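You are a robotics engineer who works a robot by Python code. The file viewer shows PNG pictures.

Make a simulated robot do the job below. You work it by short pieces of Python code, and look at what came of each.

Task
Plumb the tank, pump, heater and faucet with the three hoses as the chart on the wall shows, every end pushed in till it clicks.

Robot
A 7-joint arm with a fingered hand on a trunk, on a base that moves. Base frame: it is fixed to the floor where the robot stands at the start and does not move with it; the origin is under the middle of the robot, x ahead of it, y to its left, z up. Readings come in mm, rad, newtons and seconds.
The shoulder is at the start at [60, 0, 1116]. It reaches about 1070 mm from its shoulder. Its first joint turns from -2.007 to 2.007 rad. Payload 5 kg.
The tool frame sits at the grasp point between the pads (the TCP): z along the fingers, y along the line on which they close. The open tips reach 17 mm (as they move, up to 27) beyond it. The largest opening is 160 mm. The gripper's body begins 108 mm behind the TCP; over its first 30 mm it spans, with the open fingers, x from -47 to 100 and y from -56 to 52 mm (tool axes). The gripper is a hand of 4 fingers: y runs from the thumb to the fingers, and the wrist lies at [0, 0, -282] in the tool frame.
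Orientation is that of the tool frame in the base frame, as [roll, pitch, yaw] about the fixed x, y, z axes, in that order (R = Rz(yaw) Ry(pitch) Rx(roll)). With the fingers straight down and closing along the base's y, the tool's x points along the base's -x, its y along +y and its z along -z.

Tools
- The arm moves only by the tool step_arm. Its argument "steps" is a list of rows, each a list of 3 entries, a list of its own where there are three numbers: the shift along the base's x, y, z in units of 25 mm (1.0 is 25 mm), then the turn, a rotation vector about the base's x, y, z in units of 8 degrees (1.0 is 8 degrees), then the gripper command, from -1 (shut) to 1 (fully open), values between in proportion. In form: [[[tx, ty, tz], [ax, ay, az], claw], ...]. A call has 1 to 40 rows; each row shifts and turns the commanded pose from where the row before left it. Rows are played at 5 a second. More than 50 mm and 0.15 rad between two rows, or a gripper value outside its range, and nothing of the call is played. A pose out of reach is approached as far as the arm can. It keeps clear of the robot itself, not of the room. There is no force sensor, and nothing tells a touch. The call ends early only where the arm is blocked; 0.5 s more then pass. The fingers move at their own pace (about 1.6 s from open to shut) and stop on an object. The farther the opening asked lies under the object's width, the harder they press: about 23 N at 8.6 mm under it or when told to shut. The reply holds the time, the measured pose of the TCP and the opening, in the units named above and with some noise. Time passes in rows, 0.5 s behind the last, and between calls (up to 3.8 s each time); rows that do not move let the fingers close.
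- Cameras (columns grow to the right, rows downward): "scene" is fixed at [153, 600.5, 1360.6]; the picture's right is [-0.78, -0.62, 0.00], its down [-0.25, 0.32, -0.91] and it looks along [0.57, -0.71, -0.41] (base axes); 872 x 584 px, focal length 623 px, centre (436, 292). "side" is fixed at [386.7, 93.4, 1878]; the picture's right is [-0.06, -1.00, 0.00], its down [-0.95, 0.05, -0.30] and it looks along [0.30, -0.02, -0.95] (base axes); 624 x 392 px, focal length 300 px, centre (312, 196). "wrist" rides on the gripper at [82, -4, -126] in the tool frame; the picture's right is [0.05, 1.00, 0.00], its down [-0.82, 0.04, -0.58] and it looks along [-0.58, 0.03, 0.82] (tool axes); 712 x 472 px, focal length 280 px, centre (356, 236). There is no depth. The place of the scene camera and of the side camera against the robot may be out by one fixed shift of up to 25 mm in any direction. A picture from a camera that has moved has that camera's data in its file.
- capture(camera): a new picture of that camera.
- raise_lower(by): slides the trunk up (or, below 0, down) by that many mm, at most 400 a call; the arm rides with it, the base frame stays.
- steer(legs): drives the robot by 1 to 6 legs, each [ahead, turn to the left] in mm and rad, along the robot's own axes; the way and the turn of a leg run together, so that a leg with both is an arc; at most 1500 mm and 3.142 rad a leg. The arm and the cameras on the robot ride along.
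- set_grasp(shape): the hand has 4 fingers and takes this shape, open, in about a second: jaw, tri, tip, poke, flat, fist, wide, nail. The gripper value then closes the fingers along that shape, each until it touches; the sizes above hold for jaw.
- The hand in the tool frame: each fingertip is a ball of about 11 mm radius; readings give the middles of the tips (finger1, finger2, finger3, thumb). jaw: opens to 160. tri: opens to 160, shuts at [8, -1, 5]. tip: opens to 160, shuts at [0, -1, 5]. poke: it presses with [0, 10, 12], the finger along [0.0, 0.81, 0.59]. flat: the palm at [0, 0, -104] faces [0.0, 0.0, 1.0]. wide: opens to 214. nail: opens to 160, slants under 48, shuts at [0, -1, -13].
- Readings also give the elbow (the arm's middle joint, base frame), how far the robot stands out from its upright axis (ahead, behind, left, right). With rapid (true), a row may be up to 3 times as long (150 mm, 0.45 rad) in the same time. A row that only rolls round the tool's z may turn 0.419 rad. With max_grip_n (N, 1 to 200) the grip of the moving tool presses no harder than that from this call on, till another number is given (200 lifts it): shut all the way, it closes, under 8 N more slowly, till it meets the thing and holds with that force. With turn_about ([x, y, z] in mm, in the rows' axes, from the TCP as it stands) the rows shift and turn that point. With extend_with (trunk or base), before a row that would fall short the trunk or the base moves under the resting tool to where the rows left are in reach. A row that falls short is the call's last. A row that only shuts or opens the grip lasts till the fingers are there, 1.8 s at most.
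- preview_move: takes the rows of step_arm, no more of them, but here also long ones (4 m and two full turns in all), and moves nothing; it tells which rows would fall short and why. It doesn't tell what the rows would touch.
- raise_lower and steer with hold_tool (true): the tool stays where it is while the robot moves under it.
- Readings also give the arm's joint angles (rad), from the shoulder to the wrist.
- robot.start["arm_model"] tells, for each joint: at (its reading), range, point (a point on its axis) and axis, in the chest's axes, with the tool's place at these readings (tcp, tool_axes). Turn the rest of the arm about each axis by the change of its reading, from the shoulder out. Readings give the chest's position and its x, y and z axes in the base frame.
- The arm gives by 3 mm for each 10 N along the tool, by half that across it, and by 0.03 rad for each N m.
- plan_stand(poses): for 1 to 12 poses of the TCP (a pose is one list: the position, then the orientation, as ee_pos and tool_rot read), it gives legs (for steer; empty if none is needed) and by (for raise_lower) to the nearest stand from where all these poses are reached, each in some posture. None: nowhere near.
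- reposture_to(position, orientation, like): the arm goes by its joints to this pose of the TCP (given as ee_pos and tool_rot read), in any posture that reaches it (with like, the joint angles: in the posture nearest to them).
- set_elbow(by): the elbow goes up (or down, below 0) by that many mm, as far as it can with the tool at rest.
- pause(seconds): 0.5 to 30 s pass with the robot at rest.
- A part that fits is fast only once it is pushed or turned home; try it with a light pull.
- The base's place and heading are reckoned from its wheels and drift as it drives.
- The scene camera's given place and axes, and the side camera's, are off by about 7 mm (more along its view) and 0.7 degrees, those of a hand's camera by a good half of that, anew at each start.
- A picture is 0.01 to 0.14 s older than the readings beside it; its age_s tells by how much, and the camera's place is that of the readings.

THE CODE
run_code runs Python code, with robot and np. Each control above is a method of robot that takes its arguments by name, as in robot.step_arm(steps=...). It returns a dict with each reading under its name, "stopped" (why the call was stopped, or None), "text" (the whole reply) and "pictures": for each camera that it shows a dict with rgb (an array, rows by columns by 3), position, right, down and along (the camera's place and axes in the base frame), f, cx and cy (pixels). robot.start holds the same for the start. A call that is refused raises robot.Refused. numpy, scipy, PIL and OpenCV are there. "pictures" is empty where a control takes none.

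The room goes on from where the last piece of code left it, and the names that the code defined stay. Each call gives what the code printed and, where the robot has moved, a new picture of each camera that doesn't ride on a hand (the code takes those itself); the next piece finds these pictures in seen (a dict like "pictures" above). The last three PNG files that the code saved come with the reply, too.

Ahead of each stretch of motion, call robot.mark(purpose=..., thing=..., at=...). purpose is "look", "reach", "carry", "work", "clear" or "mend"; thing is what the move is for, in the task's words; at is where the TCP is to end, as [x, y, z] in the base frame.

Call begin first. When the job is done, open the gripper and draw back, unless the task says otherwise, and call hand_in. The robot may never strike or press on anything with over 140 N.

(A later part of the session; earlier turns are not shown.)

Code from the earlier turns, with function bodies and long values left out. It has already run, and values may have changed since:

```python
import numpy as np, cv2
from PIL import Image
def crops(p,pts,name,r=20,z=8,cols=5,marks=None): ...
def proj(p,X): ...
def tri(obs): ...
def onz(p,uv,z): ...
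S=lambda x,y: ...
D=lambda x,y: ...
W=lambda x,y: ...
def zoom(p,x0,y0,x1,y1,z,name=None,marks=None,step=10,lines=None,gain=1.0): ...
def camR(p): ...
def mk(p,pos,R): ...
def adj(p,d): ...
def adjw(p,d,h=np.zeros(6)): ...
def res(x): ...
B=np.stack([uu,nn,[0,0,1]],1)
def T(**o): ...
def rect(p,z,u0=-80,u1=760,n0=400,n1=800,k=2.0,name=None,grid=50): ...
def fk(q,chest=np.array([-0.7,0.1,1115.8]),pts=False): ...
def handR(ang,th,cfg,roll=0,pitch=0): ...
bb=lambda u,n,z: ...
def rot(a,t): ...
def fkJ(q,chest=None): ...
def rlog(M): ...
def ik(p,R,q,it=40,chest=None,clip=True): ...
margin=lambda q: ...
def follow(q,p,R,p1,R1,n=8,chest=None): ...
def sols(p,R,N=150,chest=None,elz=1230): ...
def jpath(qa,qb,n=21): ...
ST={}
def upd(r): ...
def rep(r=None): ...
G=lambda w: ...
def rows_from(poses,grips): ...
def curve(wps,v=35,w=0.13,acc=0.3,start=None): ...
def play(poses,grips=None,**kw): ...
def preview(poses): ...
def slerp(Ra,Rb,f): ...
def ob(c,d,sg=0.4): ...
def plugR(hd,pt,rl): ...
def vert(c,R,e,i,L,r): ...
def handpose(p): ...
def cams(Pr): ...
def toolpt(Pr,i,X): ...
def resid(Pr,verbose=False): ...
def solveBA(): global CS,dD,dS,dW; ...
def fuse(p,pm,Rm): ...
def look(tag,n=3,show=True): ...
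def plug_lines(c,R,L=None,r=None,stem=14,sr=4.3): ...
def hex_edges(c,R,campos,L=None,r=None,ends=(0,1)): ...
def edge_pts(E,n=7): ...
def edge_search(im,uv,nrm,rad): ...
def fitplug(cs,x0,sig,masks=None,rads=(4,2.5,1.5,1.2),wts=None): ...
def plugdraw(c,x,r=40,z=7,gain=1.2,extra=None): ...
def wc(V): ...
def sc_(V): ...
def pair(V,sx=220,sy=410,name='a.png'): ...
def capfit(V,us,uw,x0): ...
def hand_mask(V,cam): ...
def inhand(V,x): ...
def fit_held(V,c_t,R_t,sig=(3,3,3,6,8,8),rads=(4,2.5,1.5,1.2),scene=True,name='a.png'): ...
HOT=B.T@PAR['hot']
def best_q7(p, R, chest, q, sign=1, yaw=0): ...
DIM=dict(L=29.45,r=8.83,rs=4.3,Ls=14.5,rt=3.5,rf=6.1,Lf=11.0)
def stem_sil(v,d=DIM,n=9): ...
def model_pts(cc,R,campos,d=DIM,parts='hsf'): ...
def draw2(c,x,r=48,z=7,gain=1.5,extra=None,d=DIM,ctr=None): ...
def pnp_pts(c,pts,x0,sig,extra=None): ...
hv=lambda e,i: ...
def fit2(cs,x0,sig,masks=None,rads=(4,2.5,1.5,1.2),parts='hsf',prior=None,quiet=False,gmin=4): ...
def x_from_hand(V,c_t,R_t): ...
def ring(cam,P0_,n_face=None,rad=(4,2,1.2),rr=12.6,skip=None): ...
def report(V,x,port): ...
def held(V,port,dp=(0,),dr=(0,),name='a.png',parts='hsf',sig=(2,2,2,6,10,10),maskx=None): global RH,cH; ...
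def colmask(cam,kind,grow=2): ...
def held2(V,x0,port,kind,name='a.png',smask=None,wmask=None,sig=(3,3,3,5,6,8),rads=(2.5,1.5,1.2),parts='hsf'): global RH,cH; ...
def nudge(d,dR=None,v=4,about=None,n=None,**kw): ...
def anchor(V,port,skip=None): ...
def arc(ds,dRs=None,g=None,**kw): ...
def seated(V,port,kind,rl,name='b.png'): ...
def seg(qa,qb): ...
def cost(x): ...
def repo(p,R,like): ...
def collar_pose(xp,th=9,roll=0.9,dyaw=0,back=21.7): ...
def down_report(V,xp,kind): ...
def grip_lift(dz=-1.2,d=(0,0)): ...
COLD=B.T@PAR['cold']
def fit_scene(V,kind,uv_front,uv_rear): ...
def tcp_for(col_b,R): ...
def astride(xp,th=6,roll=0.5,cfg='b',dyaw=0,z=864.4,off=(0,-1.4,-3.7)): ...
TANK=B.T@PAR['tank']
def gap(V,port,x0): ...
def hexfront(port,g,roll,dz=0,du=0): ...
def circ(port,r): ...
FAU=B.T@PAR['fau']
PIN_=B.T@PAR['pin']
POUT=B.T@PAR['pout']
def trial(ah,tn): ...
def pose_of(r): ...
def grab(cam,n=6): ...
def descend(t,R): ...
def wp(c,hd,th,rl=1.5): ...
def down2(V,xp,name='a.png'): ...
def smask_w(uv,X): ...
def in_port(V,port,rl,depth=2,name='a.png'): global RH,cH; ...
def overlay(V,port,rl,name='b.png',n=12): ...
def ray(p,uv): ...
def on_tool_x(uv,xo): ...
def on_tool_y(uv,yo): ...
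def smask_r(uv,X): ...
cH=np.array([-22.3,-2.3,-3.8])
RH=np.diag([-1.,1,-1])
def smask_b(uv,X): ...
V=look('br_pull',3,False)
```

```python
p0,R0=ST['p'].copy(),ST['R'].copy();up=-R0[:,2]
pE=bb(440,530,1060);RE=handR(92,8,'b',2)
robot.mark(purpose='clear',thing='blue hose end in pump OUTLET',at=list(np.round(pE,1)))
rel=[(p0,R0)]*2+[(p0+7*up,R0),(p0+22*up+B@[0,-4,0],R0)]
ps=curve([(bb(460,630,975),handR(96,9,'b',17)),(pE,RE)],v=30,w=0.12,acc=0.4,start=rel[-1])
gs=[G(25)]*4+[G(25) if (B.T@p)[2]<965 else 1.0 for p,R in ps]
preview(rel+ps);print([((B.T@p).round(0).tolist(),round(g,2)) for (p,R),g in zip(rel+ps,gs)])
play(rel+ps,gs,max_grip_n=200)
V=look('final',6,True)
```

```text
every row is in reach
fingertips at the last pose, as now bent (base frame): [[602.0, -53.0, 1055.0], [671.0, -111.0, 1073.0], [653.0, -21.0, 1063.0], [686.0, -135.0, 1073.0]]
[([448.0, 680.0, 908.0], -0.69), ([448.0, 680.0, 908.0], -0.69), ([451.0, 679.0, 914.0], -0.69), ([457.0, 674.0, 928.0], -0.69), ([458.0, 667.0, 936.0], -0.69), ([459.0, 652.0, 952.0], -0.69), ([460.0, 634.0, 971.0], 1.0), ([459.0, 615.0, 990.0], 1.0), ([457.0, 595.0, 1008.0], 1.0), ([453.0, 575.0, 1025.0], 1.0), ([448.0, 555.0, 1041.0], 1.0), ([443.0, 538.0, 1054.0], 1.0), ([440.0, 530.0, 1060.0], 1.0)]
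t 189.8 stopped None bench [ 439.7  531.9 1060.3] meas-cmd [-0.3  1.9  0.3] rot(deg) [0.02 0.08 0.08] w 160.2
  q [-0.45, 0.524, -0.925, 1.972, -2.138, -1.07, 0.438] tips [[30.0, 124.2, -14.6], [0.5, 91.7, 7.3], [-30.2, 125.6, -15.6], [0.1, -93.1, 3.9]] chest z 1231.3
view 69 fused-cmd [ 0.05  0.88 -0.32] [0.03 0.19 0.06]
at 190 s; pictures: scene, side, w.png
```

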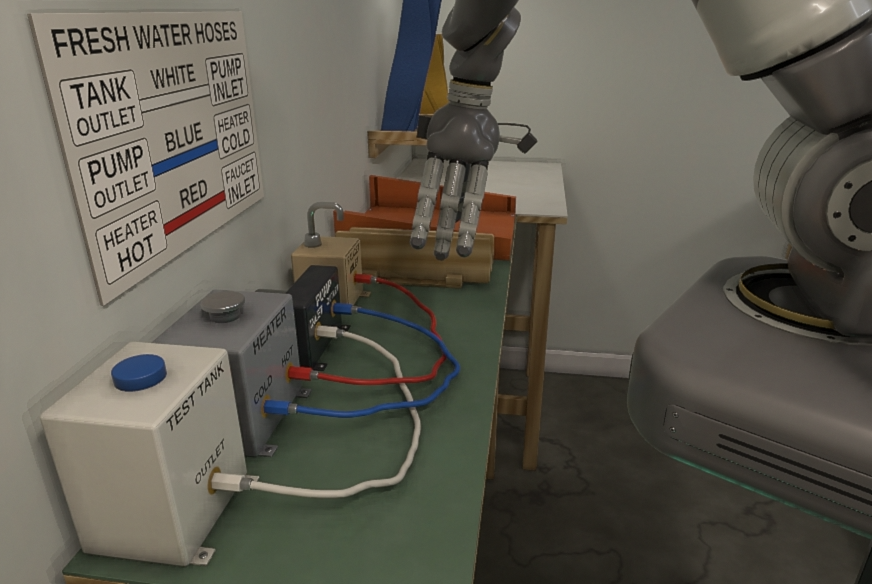

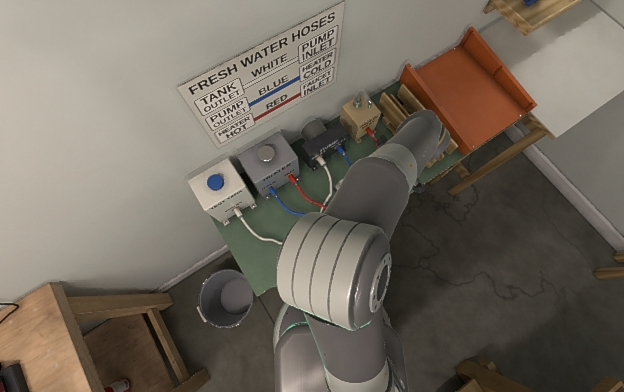

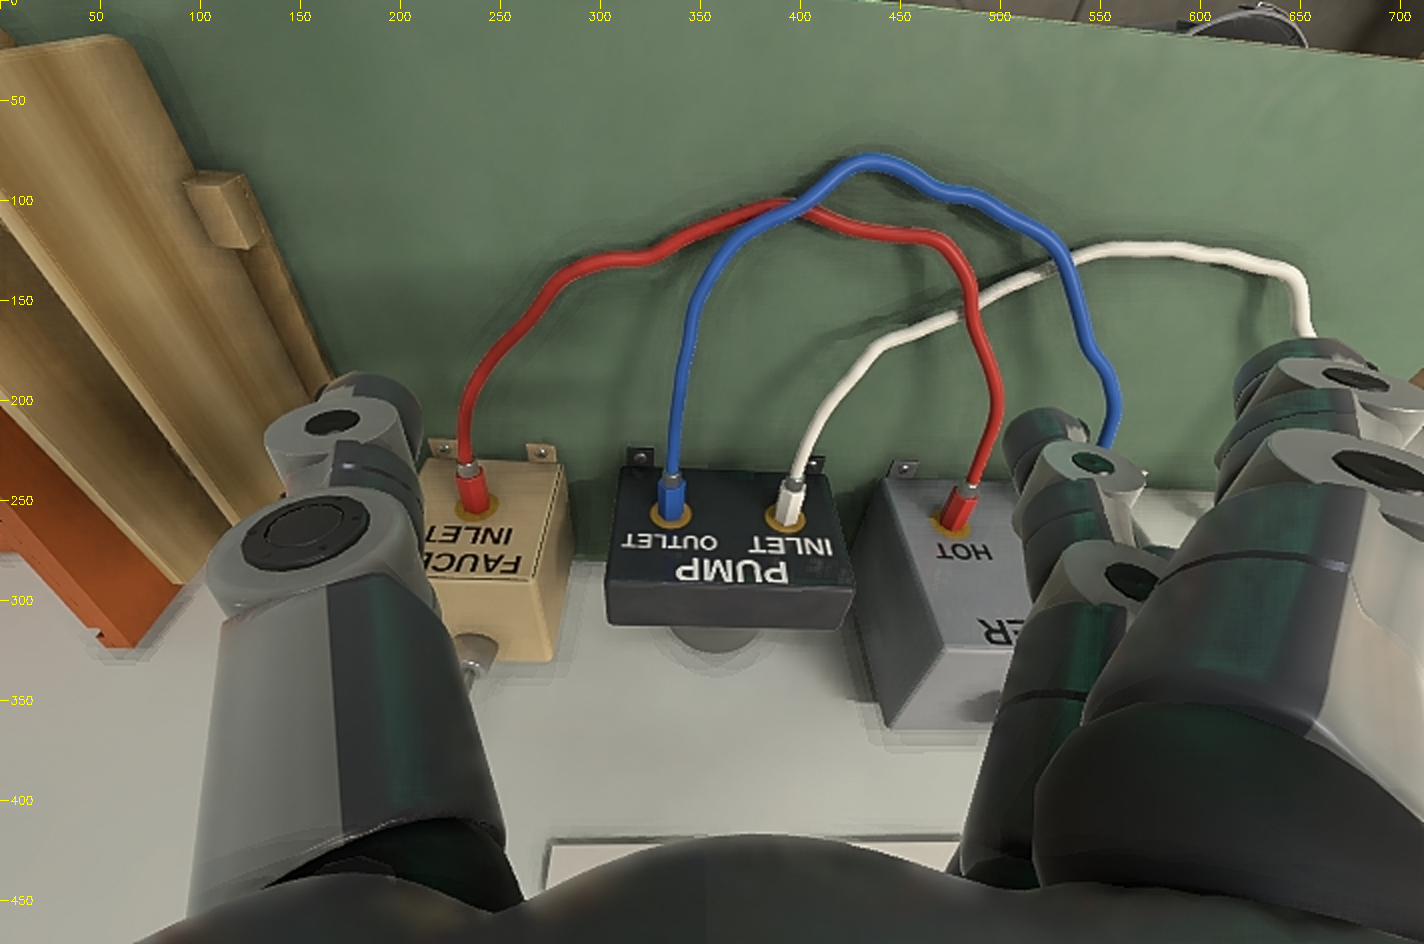

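```python
s_=dict(CS['scene'],rgb=grab('scene',24)['rgb'])
ports=[('tank',TANK,'w',9),('cold',COLD,'b',3),('hot',HOT,'r',18),('pin',PIN_,'w',17),('pout',POUT,'b',28),('fau',FAU,'r',-10)]
tiles=[]
for nm,pt,kind,rl in ports:
    pr=lambda cc,Rp,pt=pt:((B.T@(cc+Rp[:,0]*20)-pt)[[0,2]])/0.4
    o=fit2([s_],np.r_[pt+[0,-15.3,0],90,1,rl],(1,2,1,1.5,3,8),masks=[colmask(s_,kind)],parts='hf',prior=pr,rads=(1.5,1.2),quiet=True);x=o[0]
    g=pt[1]-(x[1]+DIM['L']/2*np.sin(np.radians(x[3]))*np.cos(np.radians(x[4])));print(nm,'gap %.2f'%g,x.round(1),round(o[1],2),o[2])
    b=proj(s_,B@pt);sc=np.linalg.norm(proj(s_,B@(pt+[0,-10,0]))-b)/10;z=int(round(11/sc));w=620//z;h=400//z
    Rp=plugR(*np.radians(x[3:]))
    rear=np.array([B@(pt+[0,-0.5,0])-29.45*Rp[:,0]+8.83*(np.cos(t)*Rp[:,2]+np.sin(t)*Rp[:,1]) for t in np.radians(np.arange(0,361,60))])
    t1=zoom(s_,b[0]-w*0.2,b[1]-h/2,b[0]-w*0.2+w,b[1]+h/2,z,gain=1.4,lines=[proj(s_,hexfront(pt,0.5,x[5])),proj(s_,rear)])
    t0=zoom(s_,b[0]-w*0.2,b[1]-h/2,b[0]-w*0.2+w,b[1]+h/2,z,gain=1.4)
    tiles.append([cv2.resize(t0,(620,400)),cv2.resize(t1,(620,400))])
Image.fromarray(np.vstack([np.hstack([tiles[i+j][k] for j in range(3)]) for i in (0,3) for k in (0,1)])).save('a.png')
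st=robot.start['pictures']
sd_=grab('side',6)
Image.fromarray(np.vstack([np.hstack([st['scene']['rgb'],s_['rgb']]),np.hstack([cv2.resize(st['side']['rgb'],(872,548)),cv2.resize(sd_['rgb'],(872,548))])])).save('b.png')
```

```text
tank gap 1.09 [ 37.  706.8 910.   90.6   0.1   4.9] 0.29 45
cold gap 0.82 [172.  707.1 910.   90.3  -0.2   2. ] 0.11 38
hot gap 0.77 [252.4 707.3 910.3  90.5   0.2   5.3] 0.29 67
pin gap 0.65 [372.  707.4 909.7  89.7   1.3   3.4] 0.32 57
pout gap 1.34 [451.9 706.8 909.9  90.4  -0.1  22.2] 0.19 60
fau gap 0.41 [582.  707.8 909.2  90.2   1.4 -12.4] 0.19 41
at 190 s; pictures: a.png, b.png
```

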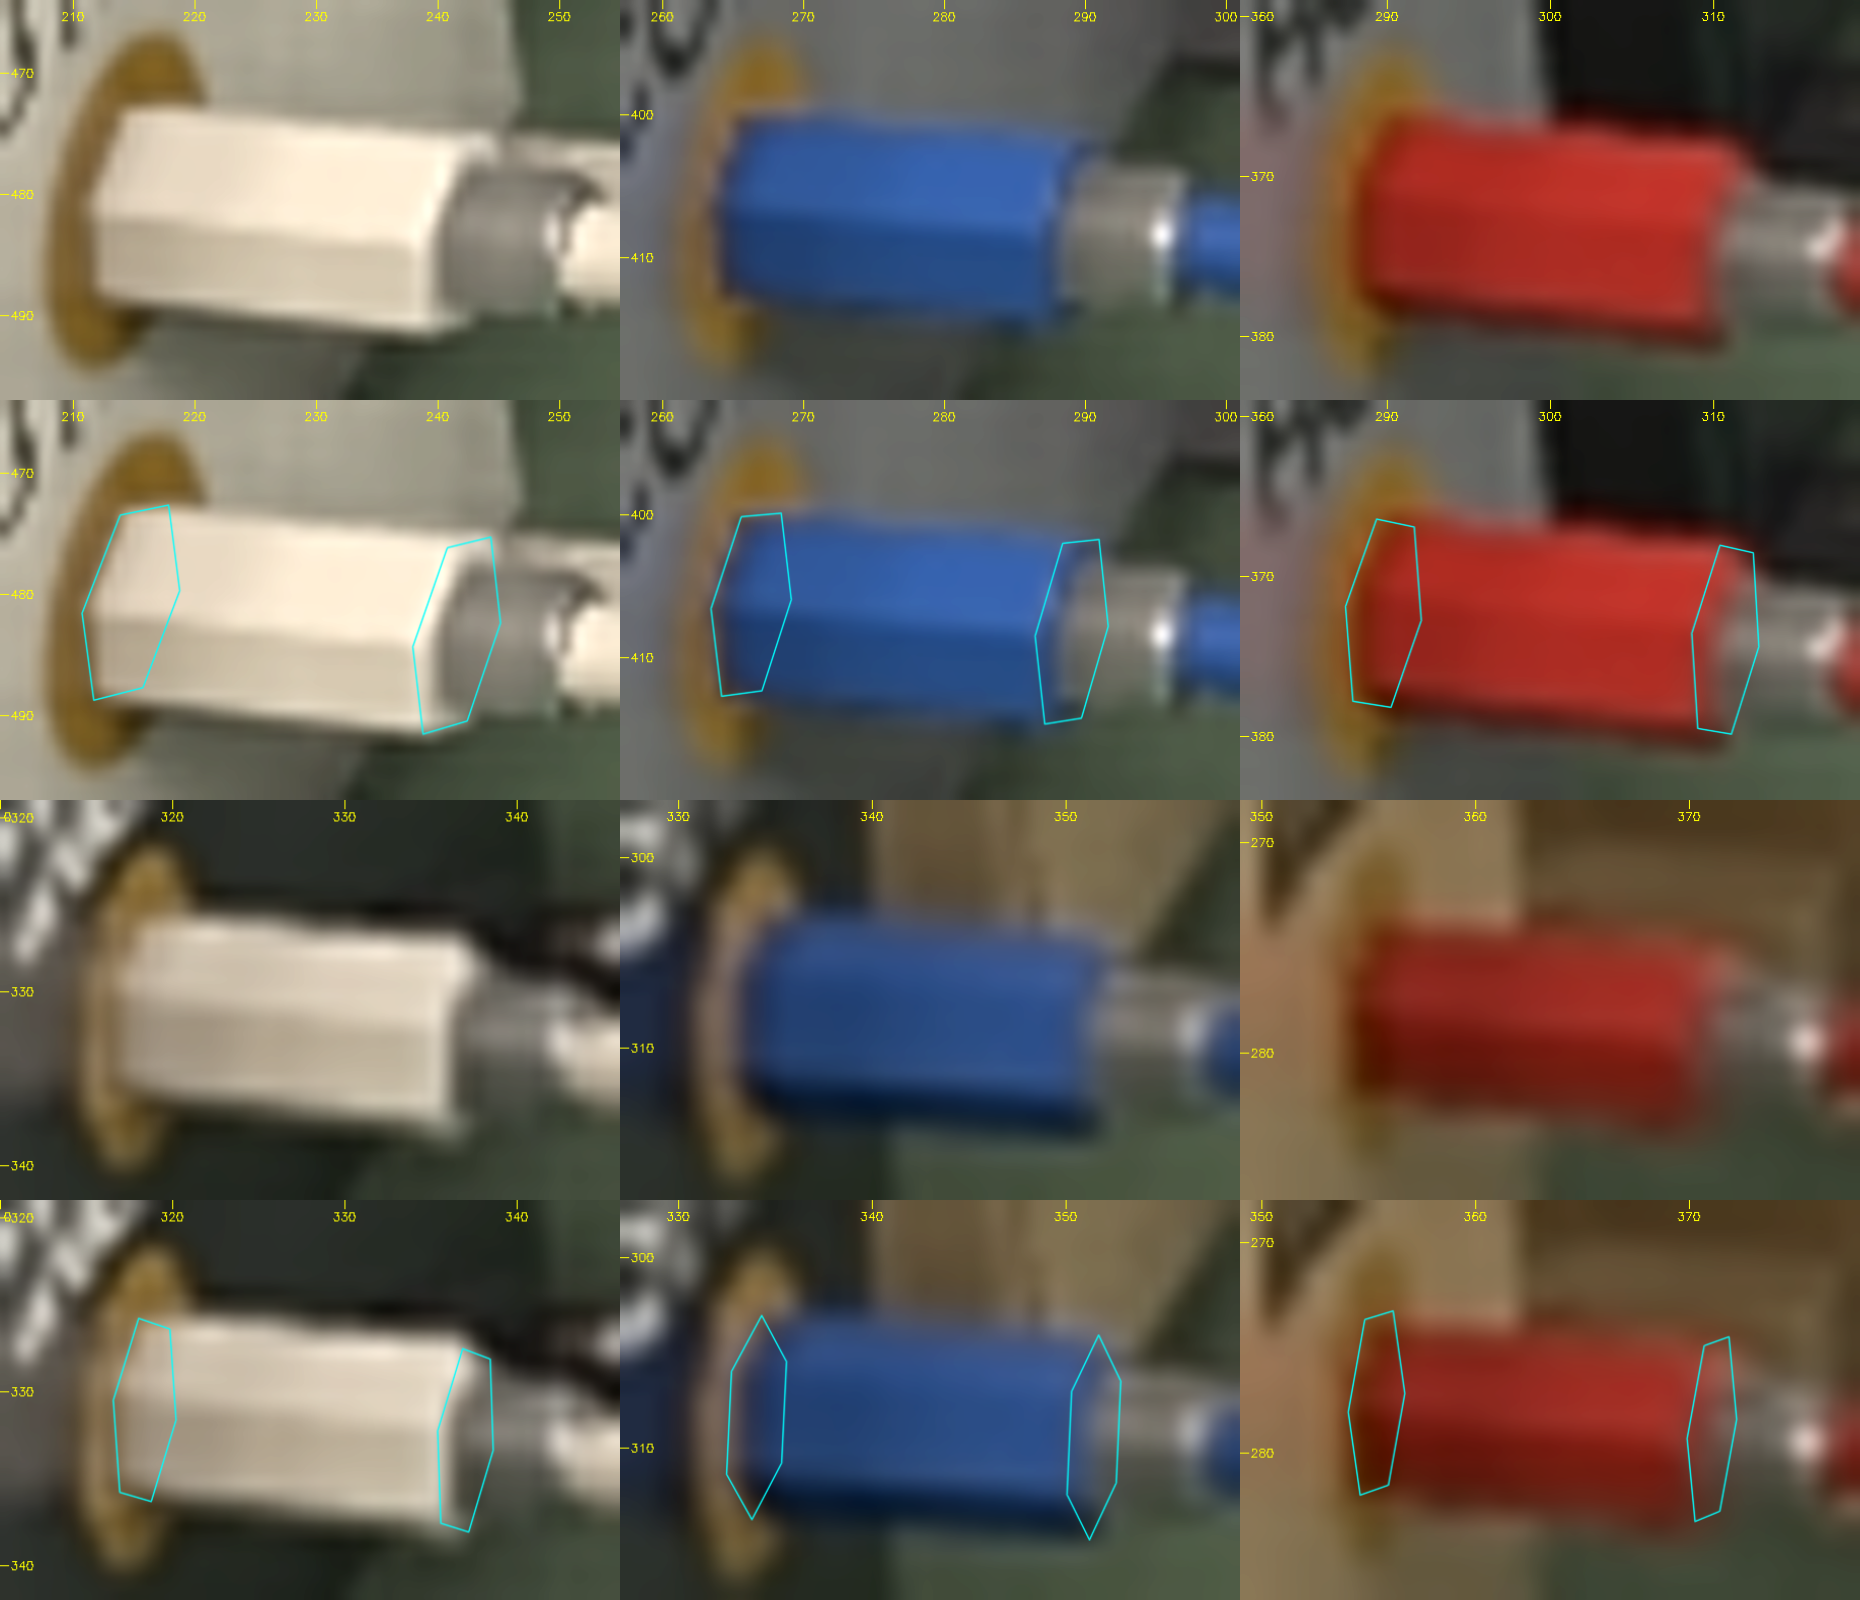

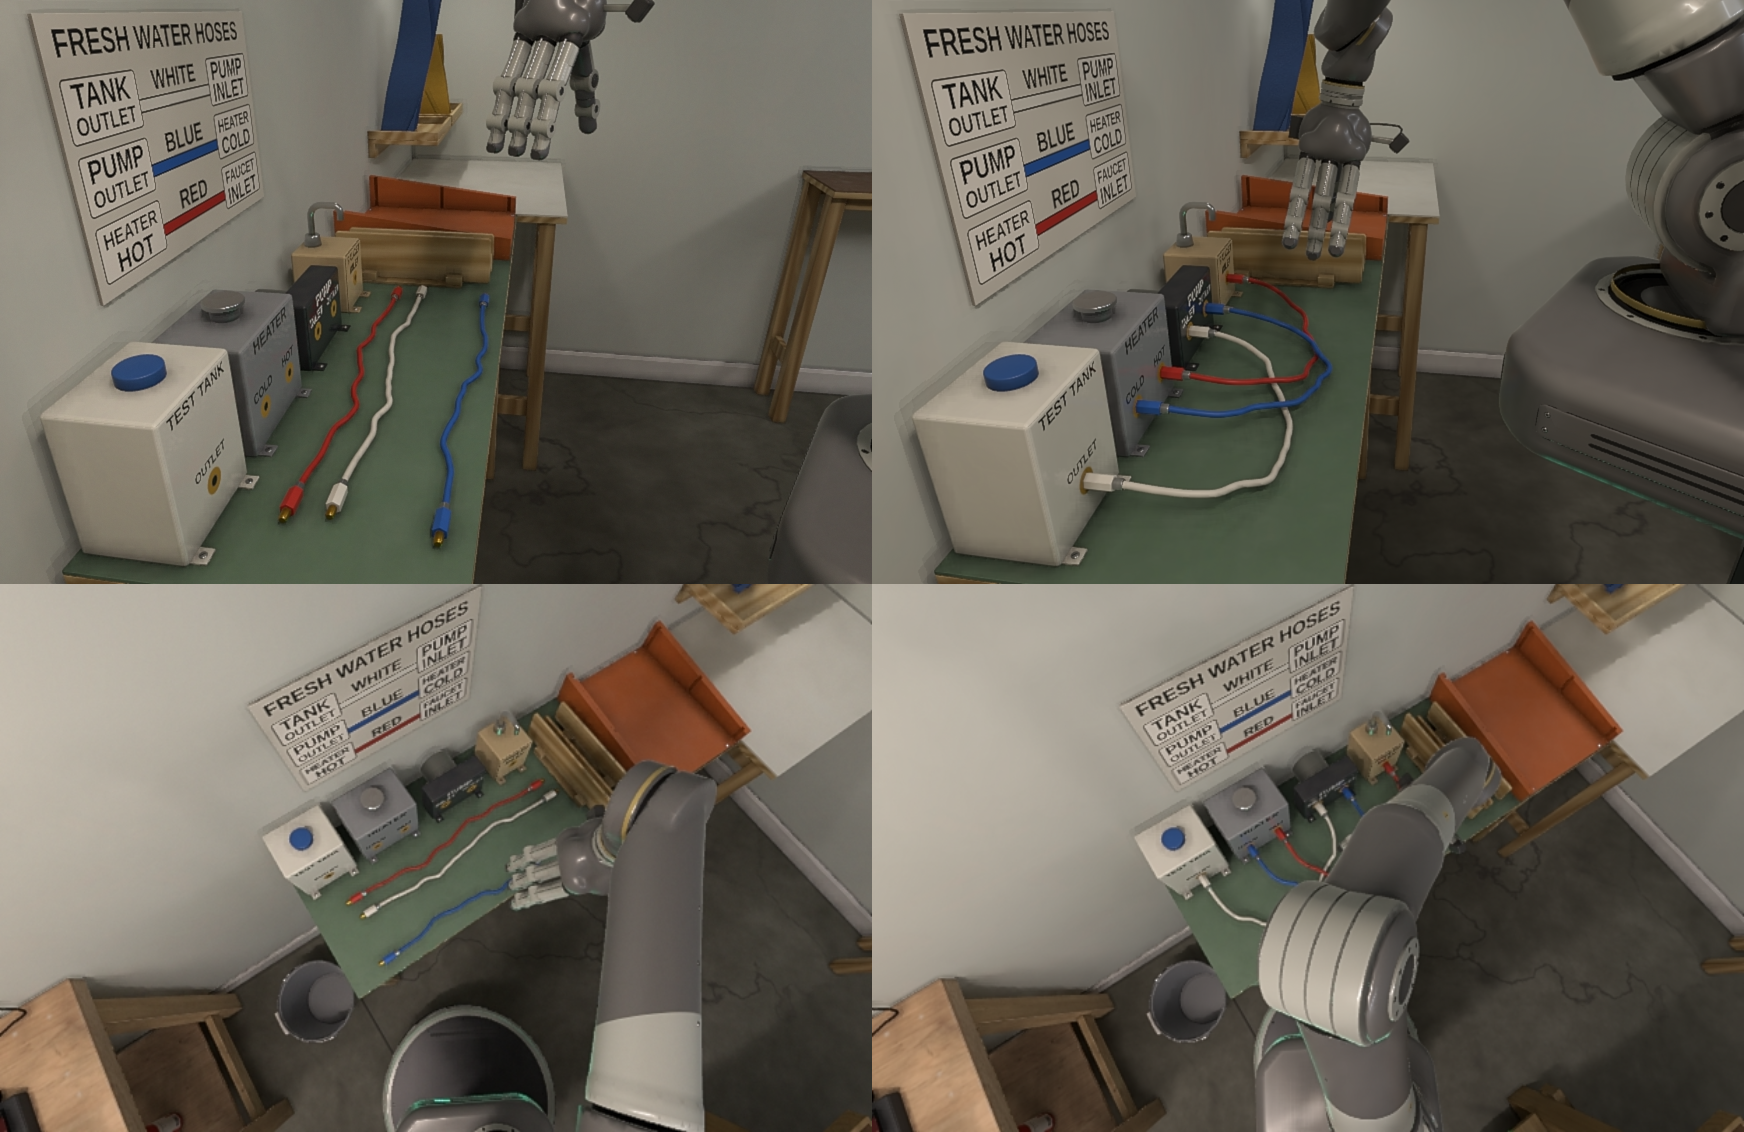

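Request:
hand_in()

```text
Handed in.
```

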